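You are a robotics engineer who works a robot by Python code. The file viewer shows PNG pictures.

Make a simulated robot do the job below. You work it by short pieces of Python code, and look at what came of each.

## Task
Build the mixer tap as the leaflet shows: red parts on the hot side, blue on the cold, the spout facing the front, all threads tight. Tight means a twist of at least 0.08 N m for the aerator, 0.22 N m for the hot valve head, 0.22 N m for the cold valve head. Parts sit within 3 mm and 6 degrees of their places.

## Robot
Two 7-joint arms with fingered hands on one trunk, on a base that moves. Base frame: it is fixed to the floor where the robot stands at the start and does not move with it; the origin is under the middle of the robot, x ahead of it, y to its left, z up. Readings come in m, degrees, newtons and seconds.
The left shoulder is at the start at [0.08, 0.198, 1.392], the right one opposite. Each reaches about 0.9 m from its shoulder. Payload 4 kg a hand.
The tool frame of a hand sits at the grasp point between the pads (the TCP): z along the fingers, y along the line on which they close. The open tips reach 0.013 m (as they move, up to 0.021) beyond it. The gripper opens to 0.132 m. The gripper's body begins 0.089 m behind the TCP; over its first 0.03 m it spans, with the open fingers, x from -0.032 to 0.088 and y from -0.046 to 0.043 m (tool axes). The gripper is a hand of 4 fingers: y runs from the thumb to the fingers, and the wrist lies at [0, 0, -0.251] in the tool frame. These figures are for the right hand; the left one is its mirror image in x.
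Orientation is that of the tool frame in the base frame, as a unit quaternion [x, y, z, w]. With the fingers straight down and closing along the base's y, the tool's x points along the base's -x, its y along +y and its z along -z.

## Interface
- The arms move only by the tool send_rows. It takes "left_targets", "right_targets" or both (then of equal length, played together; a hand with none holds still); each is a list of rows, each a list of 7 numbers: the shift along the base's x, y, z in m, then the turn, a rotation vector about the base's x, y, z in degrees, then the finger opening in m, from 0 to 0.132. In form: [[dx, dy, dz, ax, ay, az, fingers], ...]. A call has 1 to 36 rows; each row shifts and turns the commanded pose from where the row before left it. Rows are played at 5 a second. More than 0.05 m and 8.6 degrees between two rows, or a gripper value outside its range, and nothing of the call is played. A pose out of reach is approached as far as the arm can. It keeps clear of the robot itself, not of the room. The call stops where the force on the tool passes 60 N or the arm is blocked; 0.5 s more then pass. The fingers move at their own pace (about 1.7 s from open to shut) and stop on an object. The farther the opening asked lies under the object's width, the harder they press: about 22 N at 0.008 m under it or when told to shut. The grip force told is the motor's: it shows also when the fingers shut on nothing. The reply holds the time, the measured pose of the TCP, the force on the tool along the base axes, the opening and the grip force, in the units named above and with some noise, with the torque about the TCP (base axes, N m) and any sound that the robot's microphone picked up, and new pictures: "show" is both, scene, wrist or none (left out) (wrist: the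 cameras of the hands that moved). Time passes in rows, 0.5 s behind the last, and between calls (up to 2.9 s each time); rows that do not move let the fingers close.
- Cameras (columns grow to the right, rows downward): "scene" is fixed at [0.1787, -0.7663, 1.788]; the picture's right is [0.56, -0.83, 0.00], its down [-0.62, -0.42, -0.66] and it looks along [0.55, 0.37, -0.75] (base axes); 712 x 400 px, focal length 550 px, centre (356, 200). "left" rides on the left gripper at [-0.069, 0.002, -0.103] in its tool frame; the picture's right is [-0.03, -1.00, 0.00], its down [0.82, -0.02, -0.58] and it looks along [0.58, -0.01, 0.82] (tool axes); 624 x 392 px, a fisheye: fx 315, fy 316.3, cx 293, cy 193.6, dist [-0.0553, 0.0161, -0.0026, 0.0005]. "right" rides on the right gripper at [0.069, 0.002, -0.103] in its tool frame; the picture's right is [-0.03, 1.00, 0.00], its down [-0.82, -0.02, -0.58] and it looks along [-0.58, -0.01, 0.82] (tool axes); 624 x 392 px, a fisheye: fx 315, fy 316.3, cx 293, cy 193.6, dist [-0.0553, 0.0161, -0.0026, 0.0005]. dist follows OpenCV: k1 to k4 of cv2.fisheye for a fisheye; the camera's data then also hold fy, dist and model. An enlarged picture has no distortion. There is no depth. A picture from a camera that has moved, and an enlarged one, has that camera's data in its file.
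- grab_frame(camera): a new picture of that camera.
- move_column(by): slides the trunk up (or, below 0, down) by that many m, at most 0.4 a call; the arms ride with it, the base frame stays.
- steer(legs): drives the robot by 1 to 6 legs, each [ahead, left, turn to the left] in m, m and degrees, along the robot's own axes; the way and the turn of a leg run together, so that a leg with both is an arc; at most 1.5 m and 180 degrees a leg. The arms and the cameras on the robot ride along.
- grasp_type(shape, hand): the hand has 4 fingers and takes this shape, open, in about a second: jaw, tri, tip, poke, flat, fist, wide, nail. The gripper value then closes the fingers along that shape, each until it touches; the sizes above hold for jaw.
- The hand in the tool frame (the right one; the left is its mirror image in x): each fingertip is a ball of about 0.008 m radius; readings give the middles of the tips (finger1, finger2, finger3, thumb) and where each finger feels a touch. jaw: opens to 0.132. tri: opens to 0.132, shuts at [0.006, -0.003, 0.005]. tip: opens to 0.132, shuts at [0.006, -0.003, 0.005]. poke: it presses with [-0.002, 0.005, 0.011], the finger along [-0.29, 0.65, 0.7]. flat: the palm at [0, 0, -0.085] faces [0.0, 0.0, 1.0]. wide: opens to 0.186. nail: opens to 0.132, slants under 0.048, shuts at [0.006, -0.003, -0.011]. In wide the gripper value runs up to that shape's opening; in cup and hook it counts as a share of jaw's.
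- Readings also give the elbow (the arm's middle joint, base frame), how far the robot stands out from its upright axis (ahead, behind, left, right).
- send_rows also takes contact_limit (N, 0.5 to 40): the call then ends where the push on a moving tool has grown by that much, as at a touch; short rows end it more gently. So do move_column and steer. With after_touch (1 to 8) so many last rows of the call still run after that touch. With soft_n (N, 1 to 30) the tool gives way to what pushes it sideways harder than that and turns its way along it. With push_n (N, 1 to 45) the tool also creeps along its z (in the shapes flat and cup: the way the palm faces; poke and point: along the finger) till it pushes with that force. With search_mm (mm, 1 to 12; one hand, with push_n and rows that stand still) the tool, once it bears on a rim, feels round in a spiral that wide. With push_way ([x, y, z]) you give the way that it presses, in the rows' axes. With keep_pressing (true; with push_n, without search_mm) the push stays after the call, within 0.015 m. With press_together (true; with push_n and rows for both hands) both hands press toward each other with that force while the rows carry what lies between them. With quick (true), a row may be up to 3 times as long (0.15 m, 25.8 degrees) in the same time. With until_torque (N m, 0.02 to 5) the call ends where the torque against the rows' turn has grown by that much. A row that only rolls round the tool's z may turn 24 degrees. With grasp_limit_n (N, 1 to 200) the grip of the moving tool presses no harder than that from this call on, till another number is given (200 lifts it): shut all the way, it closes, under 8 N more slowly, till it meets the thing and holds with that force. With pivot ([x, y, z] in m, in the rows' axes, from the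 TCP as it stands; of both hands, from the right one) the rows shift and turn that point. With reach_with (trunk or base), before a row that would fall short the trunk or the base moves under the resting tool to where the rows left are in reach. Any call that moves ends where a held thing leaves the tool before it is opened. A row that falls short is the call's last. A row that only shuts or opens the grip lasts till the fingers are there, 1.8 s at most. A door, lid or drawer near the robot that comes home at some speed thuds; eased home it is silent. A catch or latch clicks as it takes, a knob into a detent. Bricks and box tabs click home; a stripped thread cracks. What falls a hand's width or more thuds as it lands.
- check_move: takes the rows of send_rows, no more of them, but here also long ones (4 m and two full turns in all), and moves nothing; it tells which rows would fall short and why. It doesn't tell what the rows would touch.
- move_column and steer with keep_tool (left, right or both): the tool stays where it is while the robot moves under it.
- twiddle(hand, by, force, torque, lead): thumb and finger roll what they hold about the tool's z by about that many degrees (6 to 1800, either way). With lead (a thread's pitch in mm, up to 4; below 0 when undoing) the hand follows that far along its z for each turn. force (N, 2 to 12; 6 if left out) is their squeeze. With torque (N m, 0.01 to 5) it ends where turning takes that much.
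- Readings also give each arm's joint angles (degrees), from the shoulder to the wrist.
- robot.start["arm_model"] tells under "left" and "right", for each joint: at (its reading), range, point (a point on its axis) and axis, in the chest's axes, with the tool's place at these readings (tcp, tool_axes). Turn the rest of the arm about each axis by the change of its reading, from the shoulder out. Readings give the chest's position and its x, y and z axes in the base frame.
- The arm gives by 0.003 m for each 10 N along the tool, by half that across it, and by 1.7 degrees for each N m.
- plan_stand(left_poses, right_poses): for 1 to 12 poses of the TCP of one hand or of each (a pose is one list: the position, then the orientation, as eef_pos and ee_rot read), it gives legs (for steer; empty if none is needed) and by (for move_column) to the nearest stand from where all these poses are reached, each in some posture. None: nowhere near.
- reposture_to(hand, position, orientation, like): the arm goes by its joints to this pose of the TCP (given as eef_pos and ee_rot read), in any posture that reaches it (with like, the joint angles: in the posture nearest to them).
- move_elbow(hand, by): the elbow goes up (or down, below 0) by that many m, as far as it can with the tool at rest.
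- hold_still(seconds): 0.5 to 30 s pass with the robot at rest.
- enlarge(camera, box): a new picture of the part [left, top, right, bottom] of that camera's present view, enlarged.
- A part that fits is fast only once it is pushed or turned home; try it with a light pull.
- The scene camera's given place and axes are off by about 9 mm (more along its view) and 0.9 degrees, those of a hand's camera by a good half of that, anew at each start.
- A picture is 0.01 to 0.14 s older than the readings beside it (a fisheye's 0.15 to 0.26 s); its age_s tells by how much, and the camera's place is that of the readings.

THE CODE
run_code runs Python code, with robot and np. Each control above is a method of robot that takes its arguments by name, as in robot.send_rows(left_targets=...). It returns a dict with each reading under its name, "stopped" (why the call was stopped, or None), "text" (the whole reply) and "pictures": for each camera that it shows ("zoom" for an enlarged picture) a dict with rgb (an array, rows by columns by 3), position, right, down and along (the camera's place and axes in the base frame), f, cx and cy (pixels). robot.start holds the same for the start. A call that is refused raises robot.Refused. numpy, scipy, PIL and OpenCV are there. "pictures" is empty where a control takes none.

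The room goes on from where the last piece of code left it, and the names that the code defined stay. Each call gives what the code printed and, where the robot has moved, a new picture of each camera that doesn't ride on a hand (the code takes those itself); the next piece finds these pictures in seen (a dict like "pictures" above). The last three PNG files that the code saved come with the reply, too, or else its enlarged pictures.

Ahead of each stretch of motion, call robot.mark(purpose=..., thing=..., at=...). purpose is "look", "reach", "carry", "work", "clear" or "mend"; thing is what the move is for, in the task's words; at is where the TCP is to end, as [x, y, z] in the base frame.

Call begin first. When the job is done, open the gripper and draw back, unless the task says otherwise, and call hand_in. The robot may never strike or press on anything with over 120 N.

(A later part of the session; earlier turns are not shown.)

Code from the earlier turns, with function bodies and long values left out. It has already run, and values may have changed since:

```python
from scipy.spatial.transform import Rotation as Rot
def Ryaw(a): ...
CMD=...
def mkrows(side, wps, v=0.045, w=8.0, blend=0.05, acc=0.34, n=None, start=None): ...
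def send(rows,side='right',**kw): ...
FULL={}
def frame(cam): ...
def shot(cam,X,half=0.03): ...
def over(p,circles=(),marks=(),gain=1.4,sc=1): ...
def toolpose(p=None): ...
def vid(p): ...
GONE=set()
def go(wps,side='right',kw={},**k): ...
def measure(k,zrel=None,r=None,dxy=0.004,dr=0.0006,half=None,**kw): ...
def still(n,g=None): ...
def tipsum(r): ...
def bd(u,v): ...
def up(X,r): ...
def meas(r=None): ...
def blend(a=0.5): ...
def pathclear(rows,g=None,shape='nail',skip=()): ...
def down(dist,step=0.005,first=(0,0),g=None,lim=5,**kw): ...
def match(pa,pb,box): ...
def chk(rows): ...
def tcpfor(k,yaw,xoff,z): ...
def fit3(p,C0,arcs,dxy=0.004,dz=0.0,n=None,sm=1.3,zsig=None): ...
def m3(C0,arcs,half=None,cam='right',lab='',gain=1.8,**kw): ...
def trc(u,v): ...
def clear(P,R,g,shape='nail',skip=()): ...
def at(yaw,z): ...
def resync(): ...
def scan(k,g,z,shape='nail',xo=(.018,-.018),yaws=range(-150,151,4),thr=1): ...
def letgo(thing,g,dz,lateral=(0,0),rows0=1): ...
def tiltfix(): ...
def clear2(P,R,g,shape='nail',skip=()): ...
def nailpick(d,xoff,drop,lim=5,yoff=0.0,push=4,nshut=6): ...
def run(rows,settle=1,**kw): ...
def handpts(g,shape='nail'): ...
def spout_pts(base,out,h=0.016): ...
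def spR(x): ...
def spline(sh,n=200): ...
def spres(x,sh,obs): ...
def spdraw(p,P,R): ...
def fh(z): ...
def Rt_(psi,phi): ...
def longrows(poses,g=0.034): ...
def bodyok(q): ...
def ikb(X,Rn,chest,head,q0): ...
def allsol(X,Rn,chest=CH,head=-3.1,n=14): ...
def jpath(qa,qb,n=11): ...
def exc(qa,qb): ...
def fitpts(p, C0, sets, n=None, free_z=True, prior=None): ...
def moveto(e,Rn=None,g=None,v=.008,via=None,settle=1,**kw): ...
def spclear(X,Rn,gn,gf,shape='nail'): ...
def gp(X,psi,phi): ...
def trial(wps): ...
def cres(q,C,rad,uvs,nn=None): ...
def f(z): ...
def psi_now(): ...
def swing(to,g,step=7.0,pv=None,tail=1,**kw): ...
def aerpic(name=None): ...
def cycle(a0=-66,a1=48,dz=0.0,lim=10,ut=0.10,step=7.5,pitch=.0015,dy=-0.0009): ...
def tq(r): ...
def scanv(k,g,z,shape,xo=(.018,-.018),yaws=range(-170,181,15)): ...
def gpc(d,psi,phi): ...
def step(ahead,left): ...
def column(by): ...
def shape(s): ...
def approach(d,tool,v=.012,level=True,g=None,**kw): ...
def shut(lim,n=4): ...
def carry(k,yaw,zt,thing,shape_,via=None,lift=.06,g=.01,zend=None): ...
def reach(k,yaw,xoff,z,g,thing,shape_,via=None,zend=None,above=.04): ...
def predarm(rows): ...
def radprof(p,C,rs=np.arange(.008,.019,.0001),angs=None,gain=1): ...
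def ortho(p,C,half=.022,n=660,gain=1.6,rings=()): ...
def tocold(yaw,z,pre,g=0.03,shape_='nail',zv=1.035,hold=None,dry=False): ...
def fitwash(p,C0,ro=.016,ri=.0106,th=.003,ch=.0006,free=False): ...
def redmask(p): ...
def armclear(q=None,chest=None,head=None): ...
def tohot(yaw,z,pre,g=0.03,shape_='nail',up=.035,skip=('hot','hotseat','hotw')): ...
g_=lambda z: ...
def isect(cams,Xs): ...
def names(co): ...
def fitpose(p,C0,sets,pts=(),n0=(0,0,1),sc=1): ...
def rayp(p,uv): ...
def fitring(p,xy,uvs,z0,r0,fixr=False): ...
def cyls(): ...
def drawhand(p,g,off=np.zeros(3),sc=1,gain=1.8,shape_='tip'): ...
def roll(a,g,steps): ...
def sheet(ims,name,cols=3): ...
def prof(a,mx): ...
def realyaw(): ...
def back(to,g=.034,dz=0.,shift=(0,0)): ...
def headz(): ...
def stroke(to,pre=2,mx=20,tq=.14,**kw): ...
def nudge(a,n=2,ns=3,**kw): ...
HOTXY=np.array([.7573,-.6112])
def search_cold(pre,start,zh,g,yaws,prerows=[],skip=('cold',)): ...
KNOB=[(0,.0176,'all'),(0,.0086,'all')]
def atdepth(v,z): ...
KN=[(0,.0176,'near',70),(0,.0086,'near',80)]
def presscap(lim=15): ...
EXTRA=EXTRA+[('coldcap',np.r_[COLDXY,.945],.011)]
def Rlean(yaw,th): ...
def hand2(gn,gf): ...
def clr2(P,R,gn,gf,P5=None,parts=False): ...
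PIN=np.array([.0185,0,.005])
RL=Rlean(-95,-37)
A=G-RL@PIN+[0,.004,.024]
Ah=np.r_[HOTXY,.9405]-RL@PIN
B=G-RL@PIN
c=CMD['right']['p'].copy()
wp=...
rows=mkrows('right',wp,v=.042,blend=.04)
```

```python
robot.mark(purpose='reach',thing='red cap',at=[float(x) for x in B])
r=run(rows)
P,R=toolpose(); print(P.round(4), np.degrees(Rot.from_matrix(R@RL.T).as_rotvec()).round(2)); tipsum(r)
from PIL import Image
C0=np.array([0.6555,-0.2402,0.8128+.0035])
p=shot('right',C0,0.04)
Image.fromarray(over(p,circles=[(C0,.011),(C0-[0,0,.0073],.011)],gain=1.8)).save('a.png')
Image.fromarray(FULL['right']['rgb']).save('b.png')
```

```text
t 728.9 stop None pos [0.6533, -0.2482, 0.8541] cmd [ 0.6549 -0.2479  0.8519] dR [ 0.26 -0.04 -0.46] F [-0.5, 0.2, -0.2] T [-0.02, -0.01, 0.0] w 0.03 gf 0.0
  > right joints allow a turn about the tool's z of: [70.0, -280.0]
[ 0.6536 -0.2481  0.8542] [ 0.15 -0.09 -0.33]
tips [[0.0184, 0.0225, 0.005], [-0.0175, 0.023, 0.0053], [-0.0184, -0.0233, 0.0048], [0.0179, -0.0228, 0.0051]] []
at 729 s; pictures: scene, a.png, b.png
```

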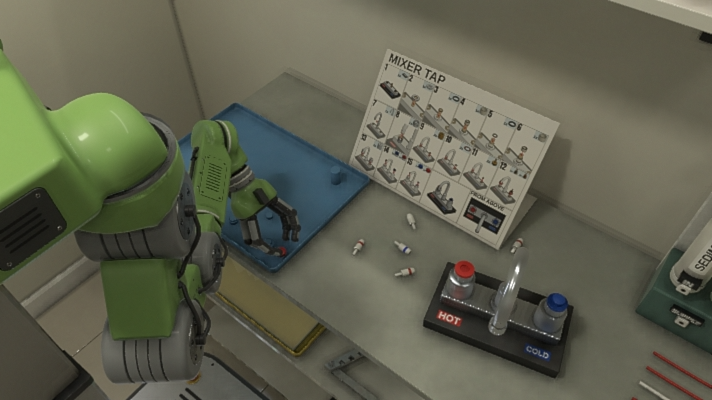

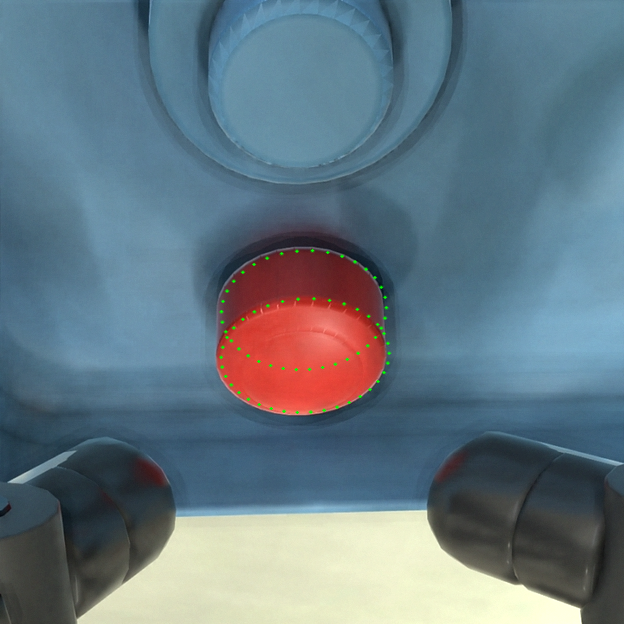

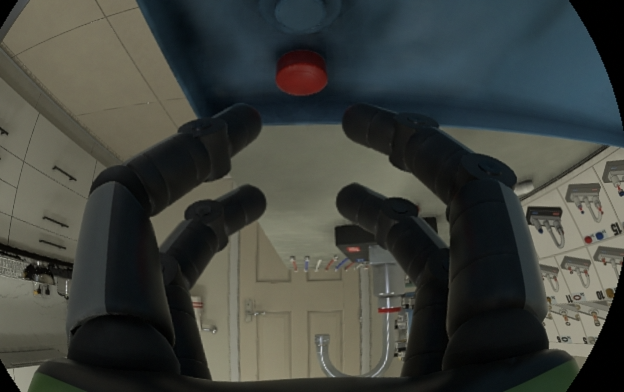

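```python
p=shot('right',C0,0.022)
Image.fromarray(over(p,gain=1.8)).save('a.png')
d,im=m3(C0,[(0,.011,'far',80),(0,.011,'near',40),(-.0073,.011,'near',70)],dz=.006,lab='cr')
Image.fromarray(im).save('b.png')
d2,im=m3(C0,[(0,.011,'far',80),(0,.011,'near',40),(-.0073,.011,'near',70)],lab='cr fixed z')
```

```text
cr rel [  1.56  11.48 -35.06] tool [30.29  0.44 21.12] score 0.89 abs [ 0.6551 -0.2366  0.8192]
cr fixed z rel [  1.59   8.33 -37.94] tool [29.5   0.76 25.3 ] score 0.66 abs [ 0.6552 -0.2398  0.8163]
at 729 s; pictures: a.png, b.png
```

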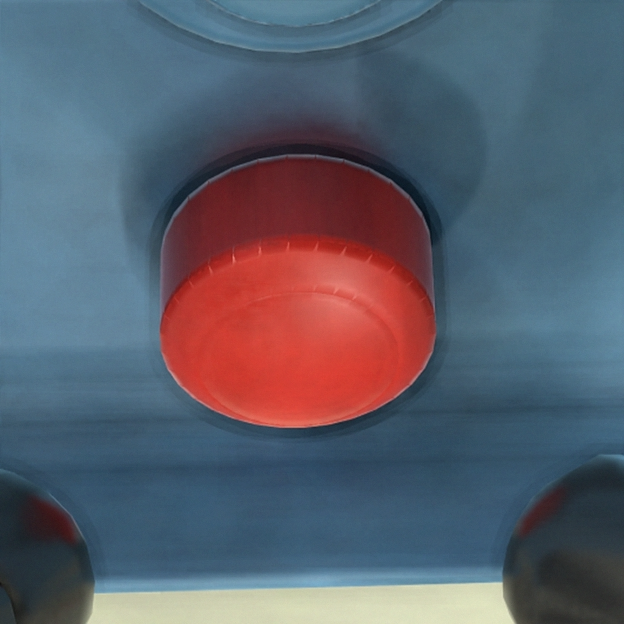

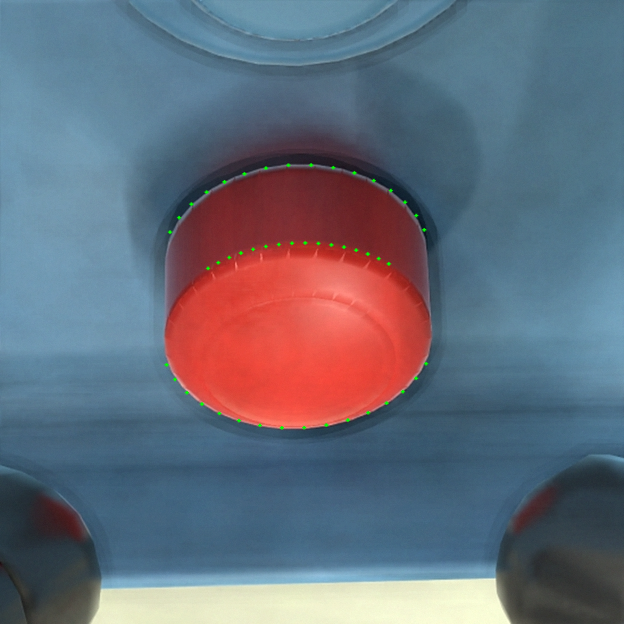

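```python
P,R=toolpose(); Pm=meas()
Gt=np.array([0.6552,-0.2405,0.8128+.004]); e=Gt-(Pm+R@PIN); print(e.round(4), clr2(Pm+e-[0,0,.004],R,.03,.03,parts=True))
r=moveto(e,v=.01,via=np.r_[e[0],e[1]*.6,e[2]*.35],contact_limit=3)
P,R=toolpose(); print('pin',(meas()+R@PIN).round(4)); tipsum(r)
CR=[(0,.011,'far',80),(0,.011,'near',40),(-.0073,.011,'near',70)]
d,im=m3([0.6551,-0.2375,0.818],CR,dz=.006,lab='cr',half=.026)
Image.fromarray(im).save('a.png'); Image.fromarray(FULL['right']['rgb']).save('b.png')
```

```text
[ 0.0006 -0.0041 -0.0223] {'rim': np.float64(4.6), 'p5top': np.float64(23.6), 'p5base': np.float64(20.0), 'p4': np.float64(34.3)}
t 730.4 stop None pos [0.6541, -0.2525, 0.8292] cmd [ 0.6548 -0.2521  0.8308] dR [ 0.33 -0.12 -0.44] F [0.4, -0.4, 0.5] T [-0.01, -0.01, 0.04] w 0.0299 gf 0.1
  > right joints allow a turn about the tool's z of: [80.0, -270.0]
pin [ 0.6557 -0.2401  0.8135]
tips [[0.0184, 0.0225, 0.005], [-0.0175, 0.023, 0.0053], [-0.0184, -0.0233, 0.0048], [0.0179, -0.0228, 0.0051]] []
cr rel [  0.7   11.57 -13.71] tool [17.49 -0.41  4.03] score 0.7 abs [ 0.6558 -0.2397  0.8142]
at 730 s; pictures: scene, a.png, b.png
```

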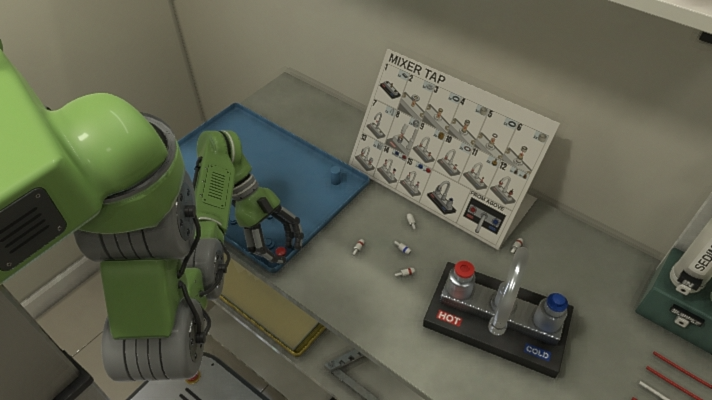

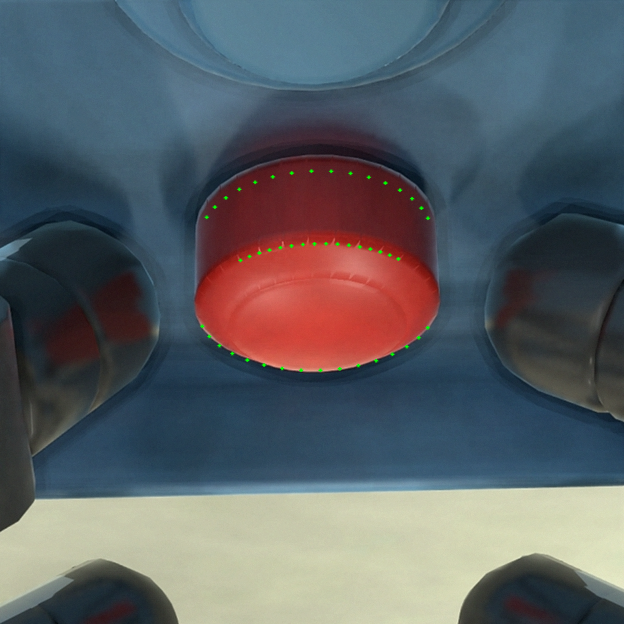

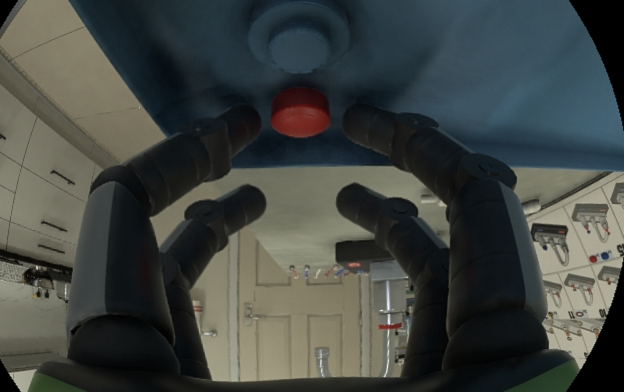

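```python
CN=[(0,.011,'near',85),(-.0073,.011,'near',85)]
d,im=m3([0.6555,-0.2375,0.817],CN,dz=.006,lab='cr near',half=.022)
Image.fromarray(im).save('a.png')
for z in (.0016,.003,.004): print(z,(R.T@atdepth(d,z)*1e3).round(1),(atdepth(d,z)-R@PIN).round(4))
d3,im=m3([0.6555,-0.2375,0.817],[(-.0073,.011,'near',88)],dz=.008,lab='cr bottom',half=.022)
Image.fromarray(im).save('b.png')
print('pin',(P+R@PIN).round(4))
```

```text
cr near rel [  0.9   14.44 -13.16] tool [19.46 -0.48  1.87] score 0.84 abs [ 0.656  -0.2369  0.8148]
0.0016 [19.6 -0.5  1.6] [-0.0002  0.0029  0.0021]
0.003 [18.9 -0.5  3. ] [-0.0004  0.0016  0.0013]
0.004 [18.5 -0.5  4. ] [-0.0005  0.0006  0.0008]
cr bottom rel [  0.9   14.49 -13.13] tool [19.49 -0.48  1.81] score 1.06 abs [ 0.656  -0.2368  0.8148]
pin [ 0.6562 -0.2395  0.8128]
at 730 s; pictures: a.png, b.png
```

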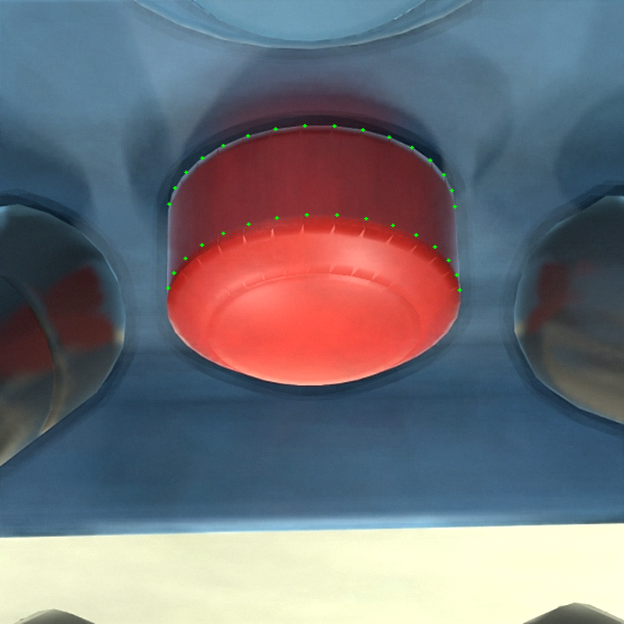

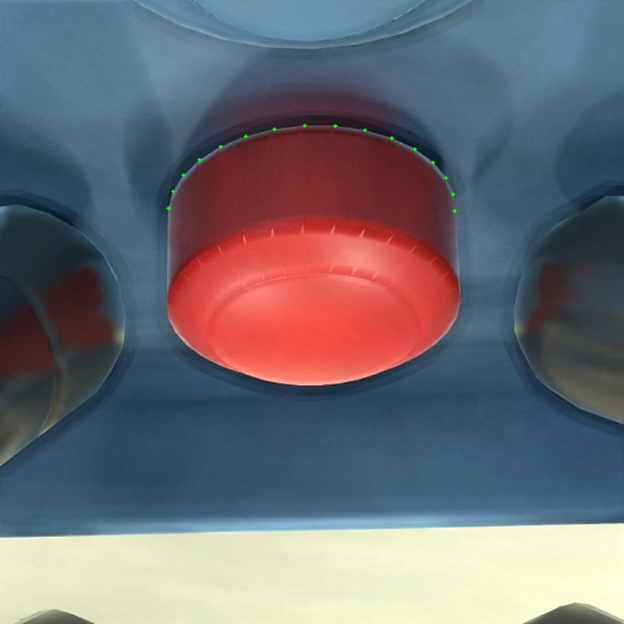

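```python
want=np.array([.0187,0,.0039])+R.T@[0,0,.0023]; e=d-R@want; print(e.round(4))
r=down(0.003,step=.001,first=(e[0],e[1]),lim=2.5)
P,R=toolpose(); print('pin',(meas()+R@PIN).round(4)); tipsum(r)
d,im=m3(P+R@want,CN,dz=.004,lab='cr near',half=.022); print('err',((d-R@want)*1e3).round(1))
Image.fromarray(im).save('a.png')
```

```text
[-0.0003  0.0019 -0.0011]
t 731.7 stop stopped in row 4 (right hand): the force on the tool changed by as much as was asked; the commanded pose now lies on the row's line, as far along as the tool got pos [0.6535, -0.2503, 0.8292] cmd [ 0.6545 -0.2503  0.8278] dR [ 0.35 -0.25 -0.31] F [0.0, 0.6, 2.9] T [0.04, -0.07, -0.02] w 0.0304 gf 0.0
  > right joints allow a turn about the tool's z of: [80.0, -280.0]
  > stopped in row 4 (right hand): the force on the tool changed by as much as was asked; the commanded pose now lies on the row's line, as far along as the tool got
pin [ 0.6551 -0.2386  0.8142]
tips [[0.0184, 0.0225, 0.005], [-0.0175, 0.023, 0.0053], [-0.0184, -0.0233, 0.0048], [0.0179, -0.0228, 0.0051]] [('right_touch', [[0.0226, 0.0216, 0.0146], None, None, None])]
cr near rel [  0.91  12.34 -13.08] tool [17.74 -0.29  3.09] score 0.82 abs [ 0.6553 -0.2381  0.8162]
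err [-0.3 -0.3 -1.1]
at 732 s; pictures: scene, a.png
```

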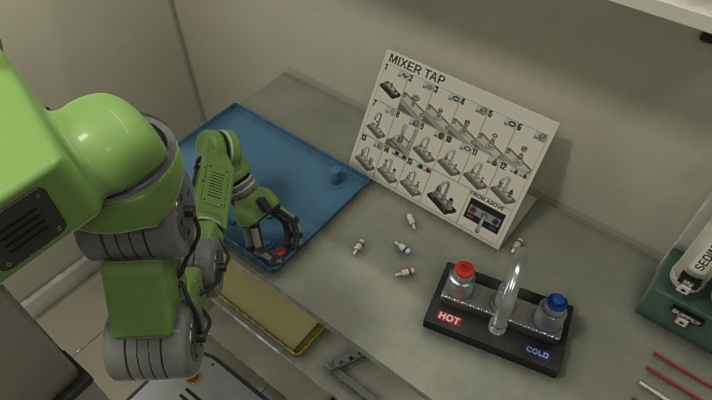

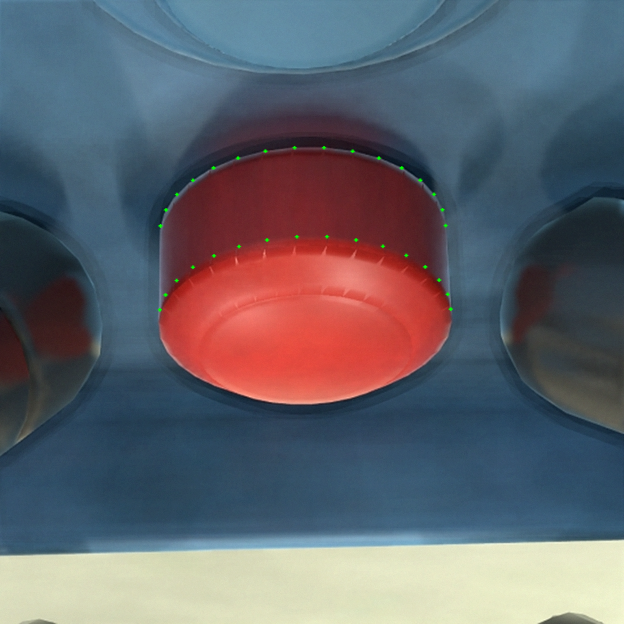

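```python
r=shut(5,n=6)
P,R=toolpose()
d,im=m3(P+R@want,CN,dz=.004,lab='cr held',half=.022); print('err',((d-R@want)*1e3).round(1))
Image.fromarray(im).save('a.png'); Image.fromarray(FULL['right']['rgb']).save('b.png')
```

```text
t 733.5 stop None pos [0.6534, -0.2521, 0.8289] cmd [ 0.6545 -0.2503  0.8293] dR [ 0.35 -0.25 -0.31] F [1.3, -0.8, 1.0] T [0.03, -0.02, 0.01] w 0.0116 gf 3.3
  > right joints allow a turn about the tool's z of: [80.0, -280.0]
t 734.0 stop None pos [0.6534, -0.2521, 0.8289] cmd [ 0.6545 -0.2503  0.8293] dR [ 0.28 -0.02 -0.38] F [0.3, -0.1, 1.2] T [0.02, -0.03, 0.01] w 0.0116 gf 3.0
  > right joints allow a turn about the tool's z of: [80.0, -280.0]
t 734.5 stop None pos [0.6534, -0.2521, 0.8289] cmd [ 0.6545 -0.2503  0.8293] dR [ 0.28 -0.02 -0.38] F [1.1, 0.0, 0.3] T [0.02, -0.01, 0.0] w 0.0116 gf 3.1
  > right joints allow a turn about the tool's z of: [80.0, -280.0]
tips [[0.0175, 0.0174, 0.0051], [-0.0178, 0.0067, 0.0041], [-0.0186, -0.0064, 0.0049], [0.0174, -0.0171, 0.0055]] [('right_touch', [[0.0205, 0.0123, 0.0064], None, None, [0.0174, -0.0107, 0.0056]])]
cr held rel [  0.98  13.59 -12.82] tool [18.59 -0.32  2.12] score 0.81 abs [ 0.655  -0.2369  0.8169]
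err [-0.2  1.  -0.8]
at 735 s; pictures: scene, a.png, b.png
```

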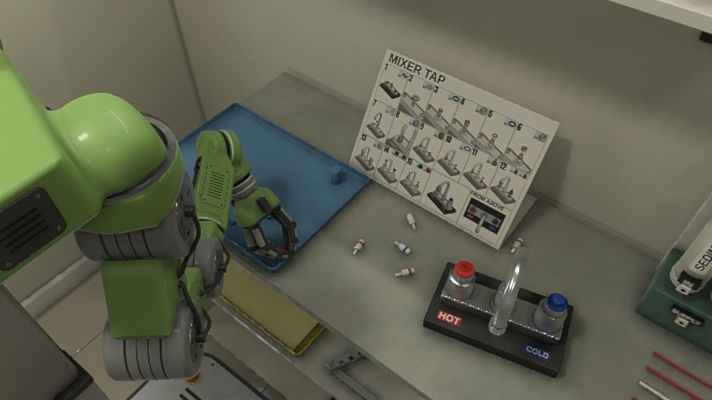

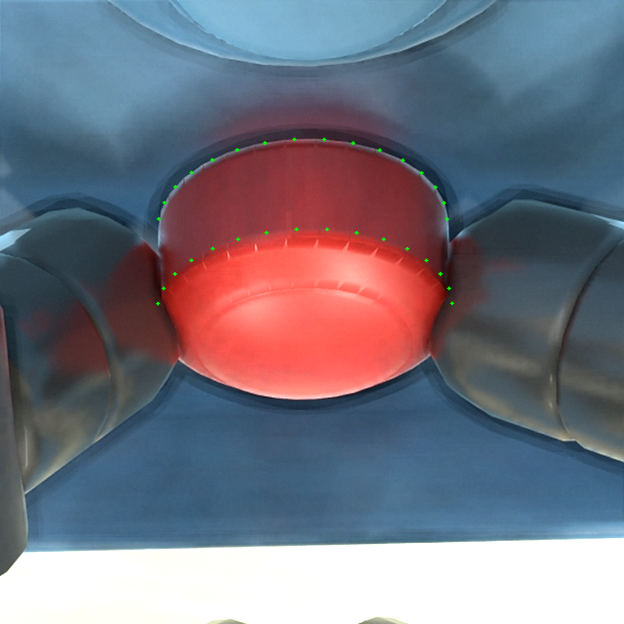

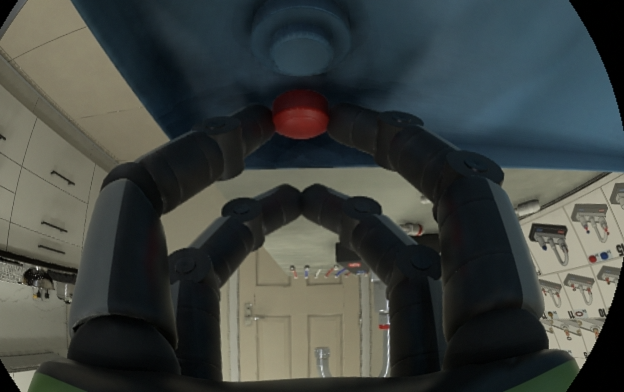

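```python
robot.mark(purpose='carry',thing='red cap',at=[float(x) for x in Ah])
r=send([[0,0,z,0,0,0,0] for z in (.003,.006,.008,.008,.005)]); frame('right'); blend(); tipsum(r)
P,R=toolpose()
d,im=m3(P+R@want,CN,dz=.004,lab='cr held',half=.022); print('err',((d-R@want)*1e3).round(1))
Image.fromarray(im).save('a.png')
c=CMD['right']['p']
rows=mkrows('right',[(c+[0.01,0,.015],),((.78,-.33,.89),),((.80,-.54,.975),),(Ah+[0,.005,.035],),(Ah+[0,0,.012],)],v=.035,blend=.04)
print(len(rows),robot.check_move(right_targets=rows)['text']); print(pathclear(rows,g=.02,shape='tip',skip=('cr',))); print(predarm(rows))
```

```text
t 736.0 stop None pos [0.6528, -0.2517, 0.8582] cmd [ 0.6545 -0.2503  0.8593] dR [ 0.18 -0.12 -0.44] F [-0.6, -0.7, -0.6] T [0.03, 0.02, -0.03] w 0.0116 gf 3.1
  > right joints allow a turn about the tool's z of: [70.0, -280.0]
tips [[0.0175, 0.0174, 0.0051], [-0.0178, 0.0067, 0.0041], [-0.0186, -0.0064, 0.0049], [0.0174, -0.0171, 0.0055]] [('right_touch', [[0.0191, 0.0111, 0.0041], None, None, [0.0185, -0.0111, 0.0064]])]
cr held rel [  0.71  12.38 -13.56] tool [18.05 -0.45  3.41] score 0.69 abs [ 0.6549 -0.2393  0.845 ]
err [-0.5 -0.2 -1.5]
16 every row is in reach
right fingertips at the last pose, as now bent (base frame): [[0.774, -0.613, 0.953], [0.76, -0.641, 0.975], [0.748, -0.64, 0.975], [0.74, -0.61, 0.953]]
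[(41.4, 'p5'), (51.8, 'p5'), (71.5, 'p5'), (93.6, 'p5'), (106.8, 'speg'), (115.1, 'speg'), (126.8, 'speg'), (145.7, 'speg'), (122.7, 'hotsh'), (96.2, 'hotk'), (71.2, 'hotk'), (52.6, 'hotk'), (39.4, 'hotk'), (31.0, 'hotk'), (22.0, 'hotk'), (10.8, 'hotk')]
([470, 465, 455, 445, 433, 418, 400, 382, 359, 335, 311, 286, 261, 237, 218, 210], array([  17.,   -6.,   63.,   61.,   11., -130.,   18.]))
at 736 s; pictures: scene, a.png
```

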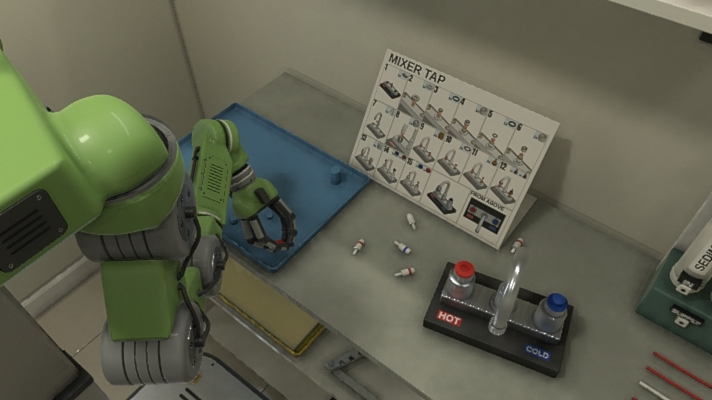

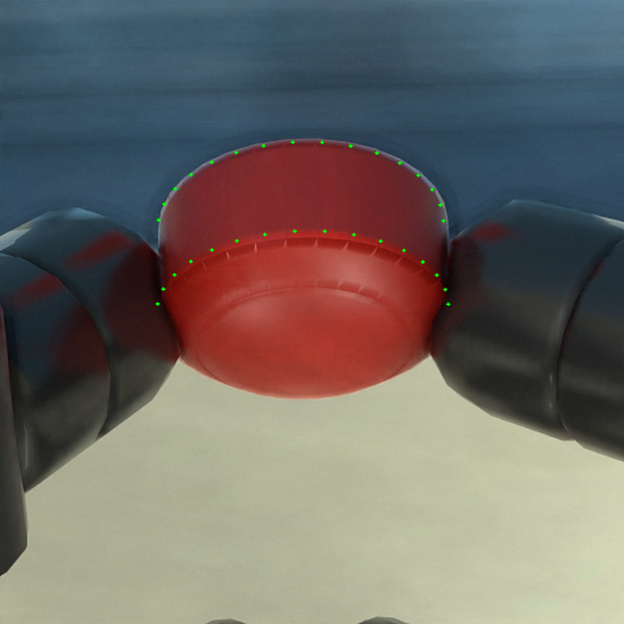

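```python
rows=mkrows('right',[(c+[0.01,0,.015],),((.76,-.34,.90),),((.785,-.53,.985),),(Ah+[0.002,.012,.036],),(Ah+[0,0,.022],)],v=.035,blend=.04)
print(pathclear(rows,g=.02,shape='tip',skip=('cr',)))
r=run(rows); tipsum(r)
P,R=toolpose(); print(np.degrees(Rot.from_matrix(R@RL.T).as_rotvec()).round(2))
dc,im=m3(P+R@want,CN,dz=.004,lab='cr held',half=.022)
Image.fromarray(im).save('a.png')
dk,im=m3([*HOTXY,.938],KN,dz=.006,lab='knob',half=.03)
Image.fromarray(im).save('b.png'); Image.fromarray(FULL['right']['rgb']).save('c.png')
```

```text
[(41.7, 'p5'), (54.6, 'p5'), (77.9, 'p5'), (102.7, 'p5'), (125.9, 'p6'), (139.2, 'speg'), (153.9, 'speg'), (137.5, 'hotsh'), (111.1, 'hotk'), (85.9, 'hotk'), (66.3, 'hotk'), (52.3, 'hotk'), (35.9, 'hotk'), (29.1, 'hotk'), (20.8, 'hotk')]
t 739.7 stop None pos [0.7564, -0.6231, 0.9786] cmd [ 0.7563 -0.6229  0.9776] dR [ 0.03 -0.01 -0.13] F [-0.7, -0.4, -0.4] T [-0.02, -0.02, -0.05] w 0.0107 gf 3.3
  > right joints allow a turn about the tool's z of: [150.0, -190.0]
tips [[0.0178, 0.0177, 0.0064], [-0.0178, 0.0067, 0.0041], [-0.0179, -0.0055, 0.0037], [0.0179, -0.0173, 0.0057]] [('right_touch', [[0.019, 0.0106, 0.0047], None, None, [0.0179, -0.0109, 0.0062]])]
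[-0.06 -0.07 -0.15]
cr held rel [  0.99  13.   -13.61] tool [18.6  -0.19  3.01] score 0.76 abs [ 0.7565 -0.6097  0.9641]
knob rel [  1.71  16.81 -39.62] tool [37.35  0.15 21.44] score 0.56 abs [ 0.7573 -0.6059  0.938 ]
at 740 s; pictures: scene, a.png, b.png, c.png
```

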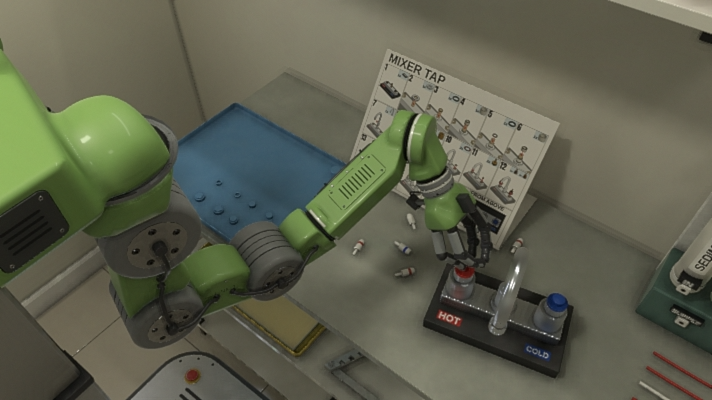

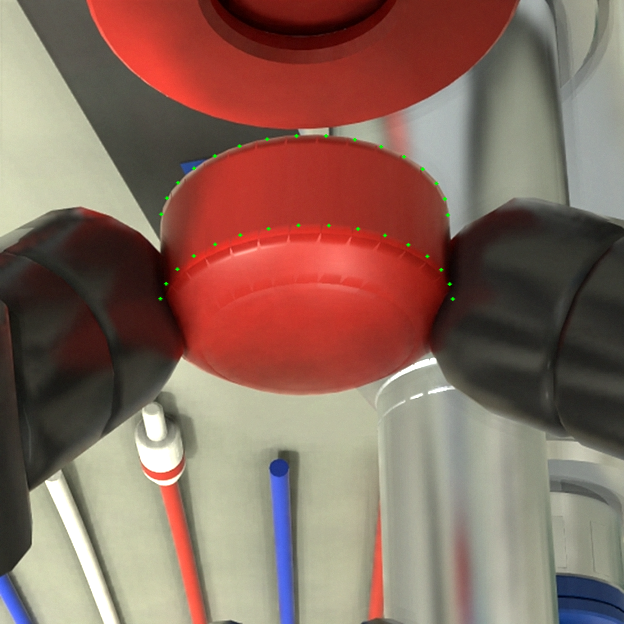

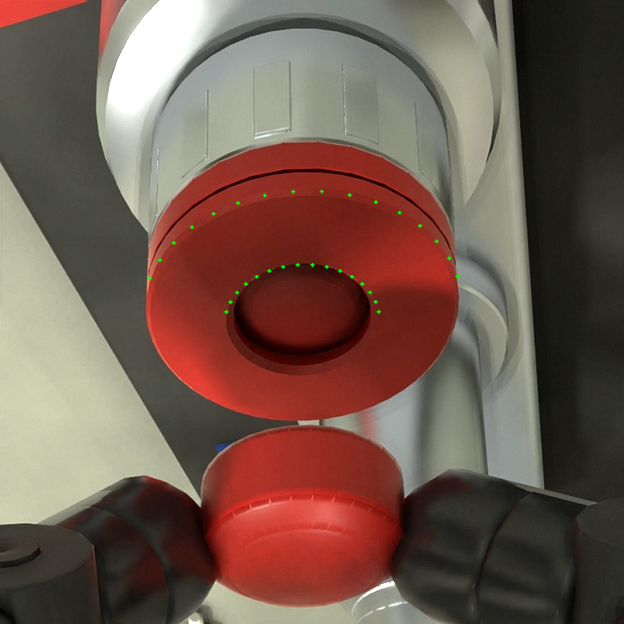

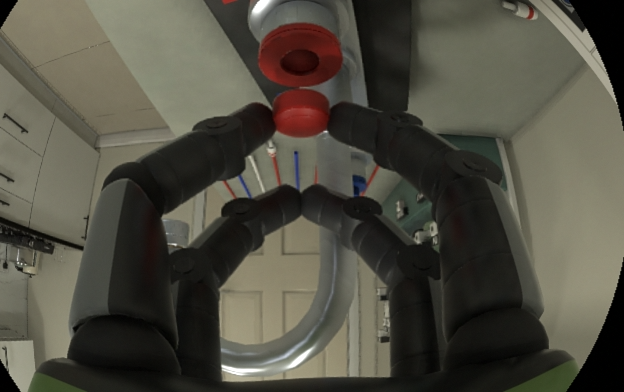

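```python
ims=[]
for arcs in (KNOB,[(0,.0176,'far',88),(0,.0086,'near',80)],[(0,.0176,'all')]):
    dk,im=m3([0.7573,-0.608,.937],arcs,dz=.006,lab='knob',half=.022); ims.append(im); print('  e',((dk-dc)*1e3).round(2))
Image.fromarray(ims[0]).save('a.png'); Image.fromarray(ims[1]).save('b.png')
frame('scene')
p=shot('scene',np.array([*HOTXY,.95]),.05); Image.fromarray(over(p,gain=1.8)).save('c.png')
```

```text
knob rel [  1.35  13.02 -43.29] tool [36.53  0.12 26.66] score 0.68 abs [ 0.7569 -0.6097  0.9344]
  e [  0.36   0.03 -29.68]
knob rel [  1.41  13.25 -43.18] tool [36.65  0.16 26.43] score 0.91 abs [ 0.757  -0.6095  0.9345]
  e [  0.42   0.25 -29.56]
knob rel [  2.2   20.42 -37.84] tool [39.19  0.31 17.83] score 0.76 abs [ 0.7578 -0.6023  0.9398]
  e [  1.21   7.42 -24.23]
at 740 s; pictures: a.png, b.png, c.png
```

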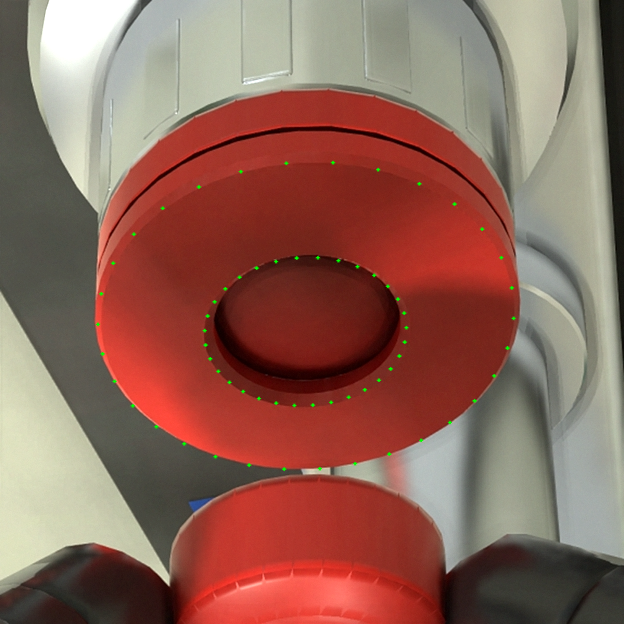

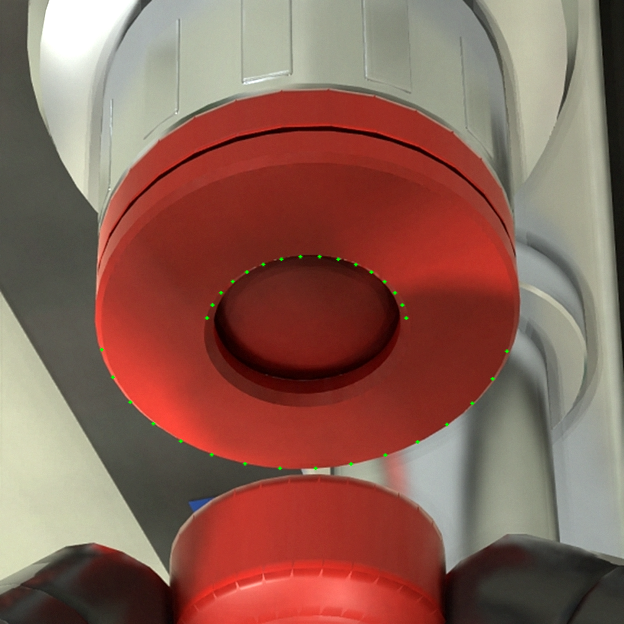

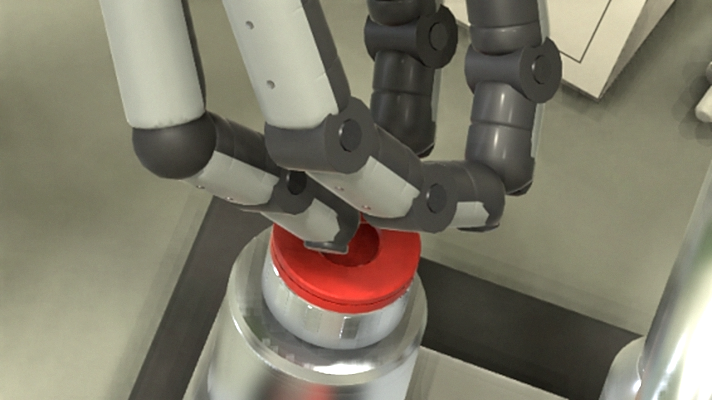

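```python
r=moveto(np.array([.0004,.0001,-.0158]),v=.008,contact_limit=3); tipsum(r)
P,R=toolpose()
dc,im=m3(P+R@want,CN,dz=.004,lab='cr held',half=.022)
dk,im2=m3([0.757,-0.6096,.9345],[(0,.0176,'near',88),(0,.0086,'near',85)],dz=.003,lab='knob',half=.024)
print('e',((dk-dc)*1e3).round(2))
Image.fromarray(im).save('a.png');Image.fromarray(im2).save('b.png')
```

```text
t 741.3 stop None pos [0.7558, -0.6231, 0.9629] cmd [ 0.7565 -0.6228  0.9621] dR [ 0.03 -0.01 -0.13] F [1.0, 0.0, 0.9] T [0.02, 0.01, -0.01] w 0.0107 gf 2.3
  > right joints allow a turn about the tool's z of: [150.0, -190.0]
tips [[0.0178, 0.0177, 0.0064], [-0.0178, 0.0067, 0.0041], [-0.0179, -0.0055, 0.0037], [0.0179, -0.0173, 0.0057]] [('right_touch', [[0.019, 0.011, 0.0045], None, None, [0.0185, -0.0106, 0.006]])]
cr held rel [  1.07  13.46 -13.3 ] tool [18.79 -0.14  2.52] score 0.9 abs [ 0.758  -0.6084  0.9492]
knob rel [  1.11  13.27 -27.82] tool [27.36 -0.08 14.23] score 0.66 abs [ 0.758  -0.6086  0.9347]
e [  0.04  -0.19 -14.52]
at 741 s; pictures: scene, a.png, b.png
```

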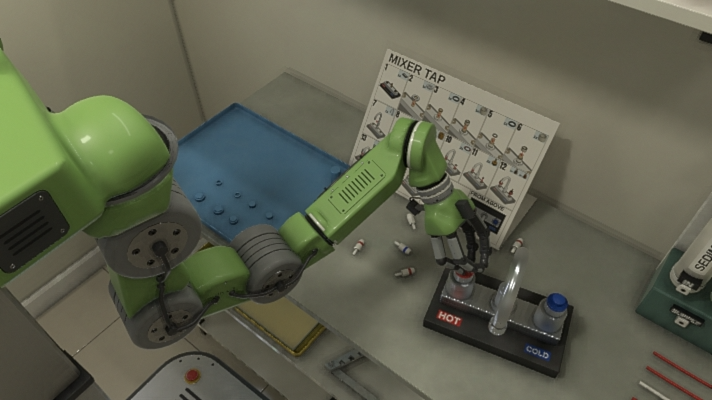

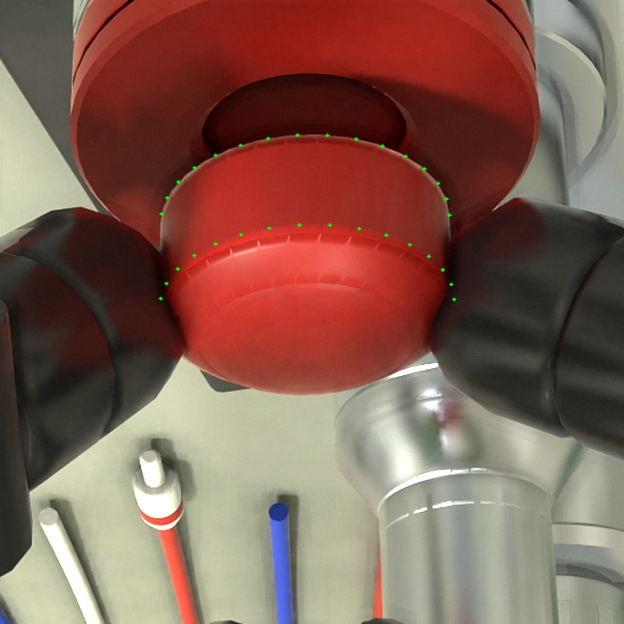

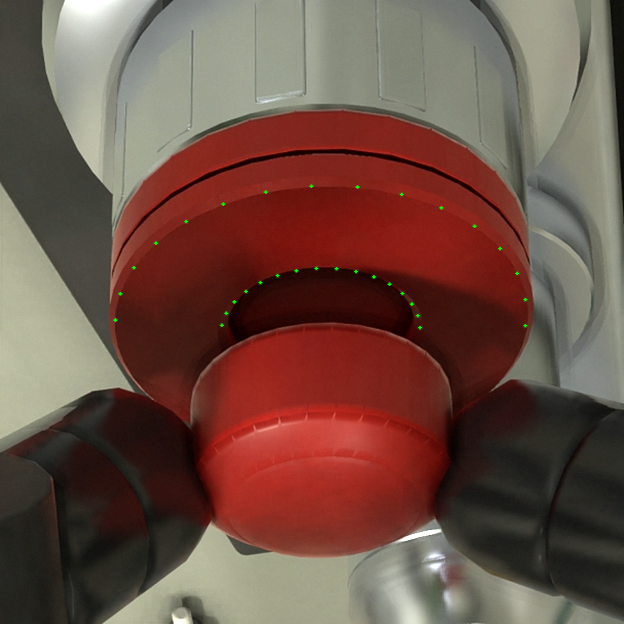

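```python
r=down(0.008,step=.002,lim=3.5); tipsum(r)
P,R=toolpose()
dc,im=m3(P+R@want,CN,dz=.004,lab='cr held',half=.022)
dk,im2=m3([0.758,-0.6086,.9345],[(0,.0176,'near',88)],dz=.003,lab='knob',half=.024)
print('e',((dk-dc)*1e3).round(2))
Image.fromarray(im).save('a.png');Image.fromarray(im2).save('b.png')
```

```text
t 742.8 stop stopped in row 4 (right hand): the force on the tool changed by as much as was asked; the commanded pose now lies on the row's line, as far along as the tool got pos [0.7555, -0.6226, 0.9577] cmd [ 0.7565 -0.6228  0.9541] dR [ 0.03 -0.01 -0.13] F [-0.2, 0.0, -0.2] T [0.01, 0.01, 0.01] w 0.0108 gf 3.7
  > right joints allow a turn about the tool's z of: [150.0, -190.0]
  > stopped in row 4 (right hand): the force on the tool changed by as much as was asked; the commanded pose now lies on the row's line, as far along as the tool got
tips [[0.0178, 0.0177, 0.0064], [-0.0178, 0.0067, 0.0041], [-0.0179, -0.0055, 0.0037], [0.0179, -0.0173, 0.0057]] [('right_touch', [[0.0187, 0.0109, 0.0047], None, None, [0.0182, -0.0108, 0.0059]])]
cr held rel [  1.02  13.06 -13.6 ] tool [18.65 -0.18  2.97] score 0.88 abs [ 0.7581 -0.6097  0.9453]
knob rel [  1.06  15.52 -24.59] tool [27.22 -0.36 10.27] score 1.19 abs [ 0.7582 -0.6072  0.9343]
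e [  0.04   2.46 -11.  ]
at 743 s; pictures: scene, a.png, b.png
```

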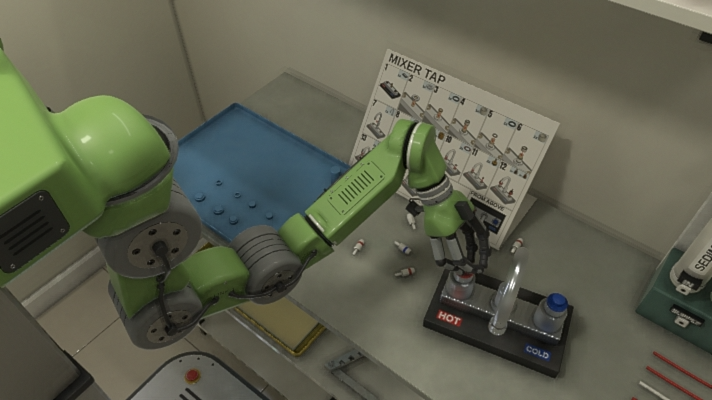

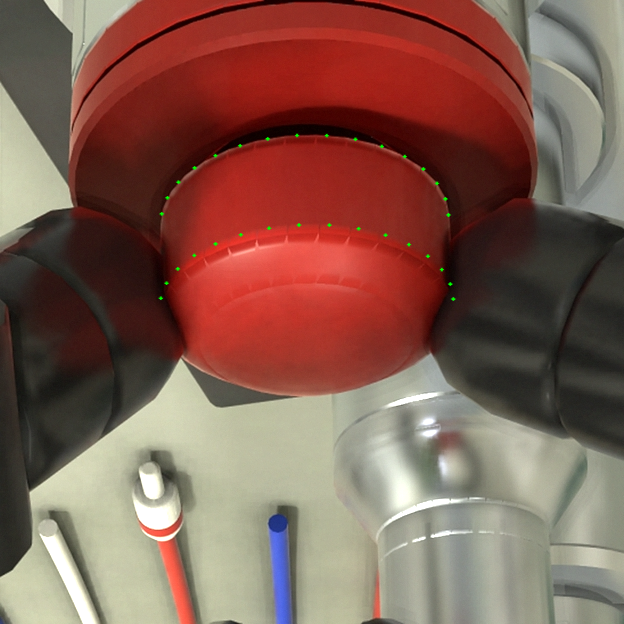

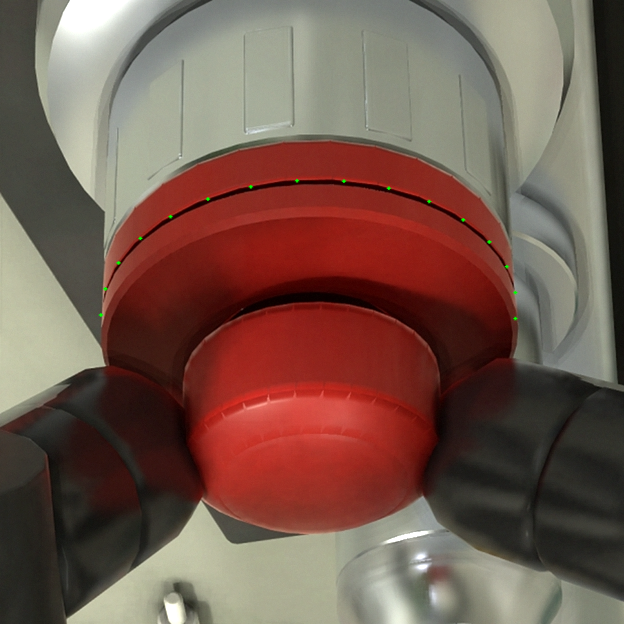

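```python
dk,im2=m3(P+np.array([1.1,13.2,-23.4])*1e-3,[(0,.0176,'near',88),(0,.0086,'near',30)],dxy=.0009,dz=.0001,lab='knob',half=.024)
print('e',((dk-dc)*1e3).round(2))
Image.fromarray(im2).save('a.png')
frame('scene'); p=shot('scene',np.array([*HOTXY,.94]),.045); Image.fromarray(over(p,gain=1.8)).save('b.png')
```

```text
knob rel [  1.42  19.11 -18.21] tool [26.26 -0.32  3.  ] score 0.9 abs [ 0.7585 -0.6037  0.9407]
e [ 0.41  6.04 -4.61]
at 743 s; pictures: a.png, b.png
```

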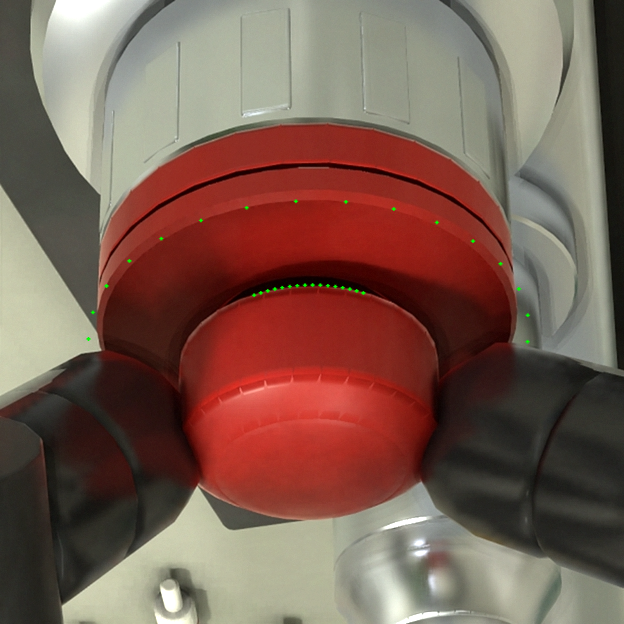

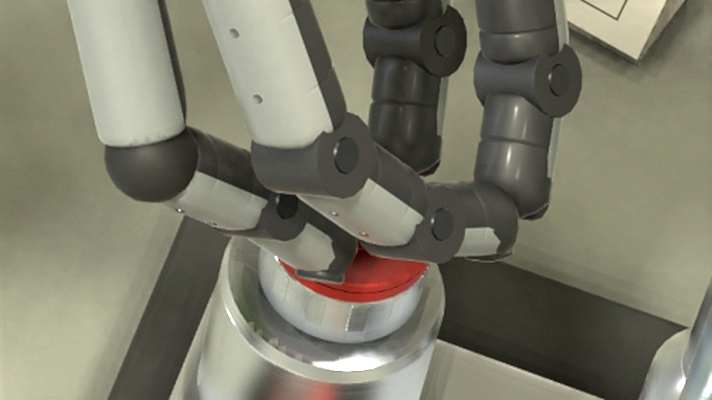

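```python
for z in (-23.9,-23.4,-22.9):
    dk,im2=m3(P+np.array([1.1,13.2,z])*1e-3,[(0,.0176,'near',88)],dxy=.0006,dz=0,lab='knob',half=.024)
    print('   e',((dk-dc)*1e3).round(2))
    if z==-23.4: Image.fromarray(im2).save('a.png'); dk0=dk
```

```text
knob rel [  0.84  12.5  -23.9 ] tool [24.39 -0.3  11.54] score 0.76 abs [ 0.7579 -0.6103  0.935 ]
   e [ -0.17  -0.56 -10.3 ]
knob rel [  0.85  13.04 -23.4 ] tool [24.52 -0.34 10.82] score 0.7 abs [ 0.758  -0.6097  0.9355]
   e [-0.17 -0.02 -9.8 ]
knob rel [  0.8   13.62 -22.9 ] tool [24.67 -0.45 10.07] score 0.68 abs [ 0.7579 -0.6091  0.936 ]
   e [-0.22  0.56 -9.3 ]
at 743 s; pictures: a.png
```

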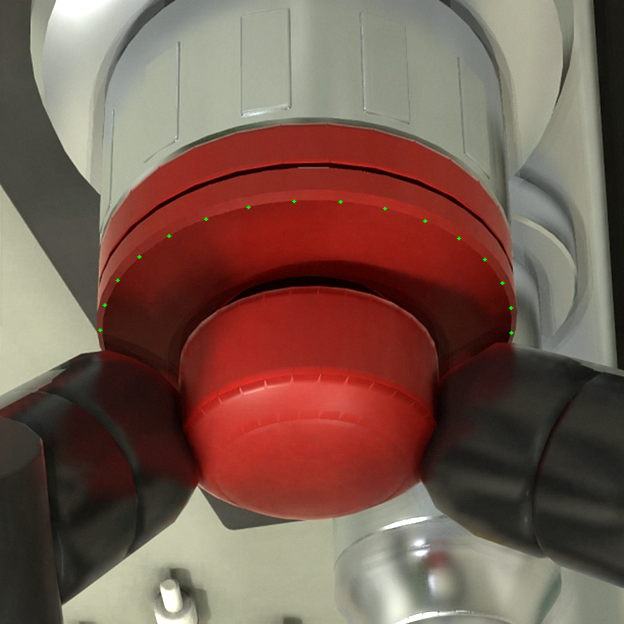

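```python
dk=dk0
r=send(still(4,0.032)); frame('right'); tipsum(r)
P,R=toolpose()
dc2,im=m3(P+dc-[0,0,.0005],CN,dz=.003,lab='cr free',half=.026)
print('e',((dk-dc2)*1e3).round(2))
Image.fromarray(im).save('a.png')
```

```text
t 744.5 stop None pos [0.7555, -0.6231, 0.9574] cmd [ 0.7565 -0.6228  0.9583] dR [ 0.03 -0.01 -0.13] F [0.0, -1.4, -0.1] T [-0.02, 0.01, -0.01] w 0.0327 gf 0.0
  > right joints allow a turn about the tool's z of: [150.0, -190.0]
tips [[0.018, 0.0235, 0.0057], [-0.0186, 0.0228, 0.0053], [-0.0181, -0.0246, 0.0045], [0.0173, -0.0241, 0.005]] []
cr free rel [  0.69  13.04 -14.81] tool [19.33 -0.5   3.96] score 0.86 abs [ 0.7579 -0.6102  0.9437]
e [ 0.16  0.   -8.59]
at 745 s; pictures: scene, a.png
```

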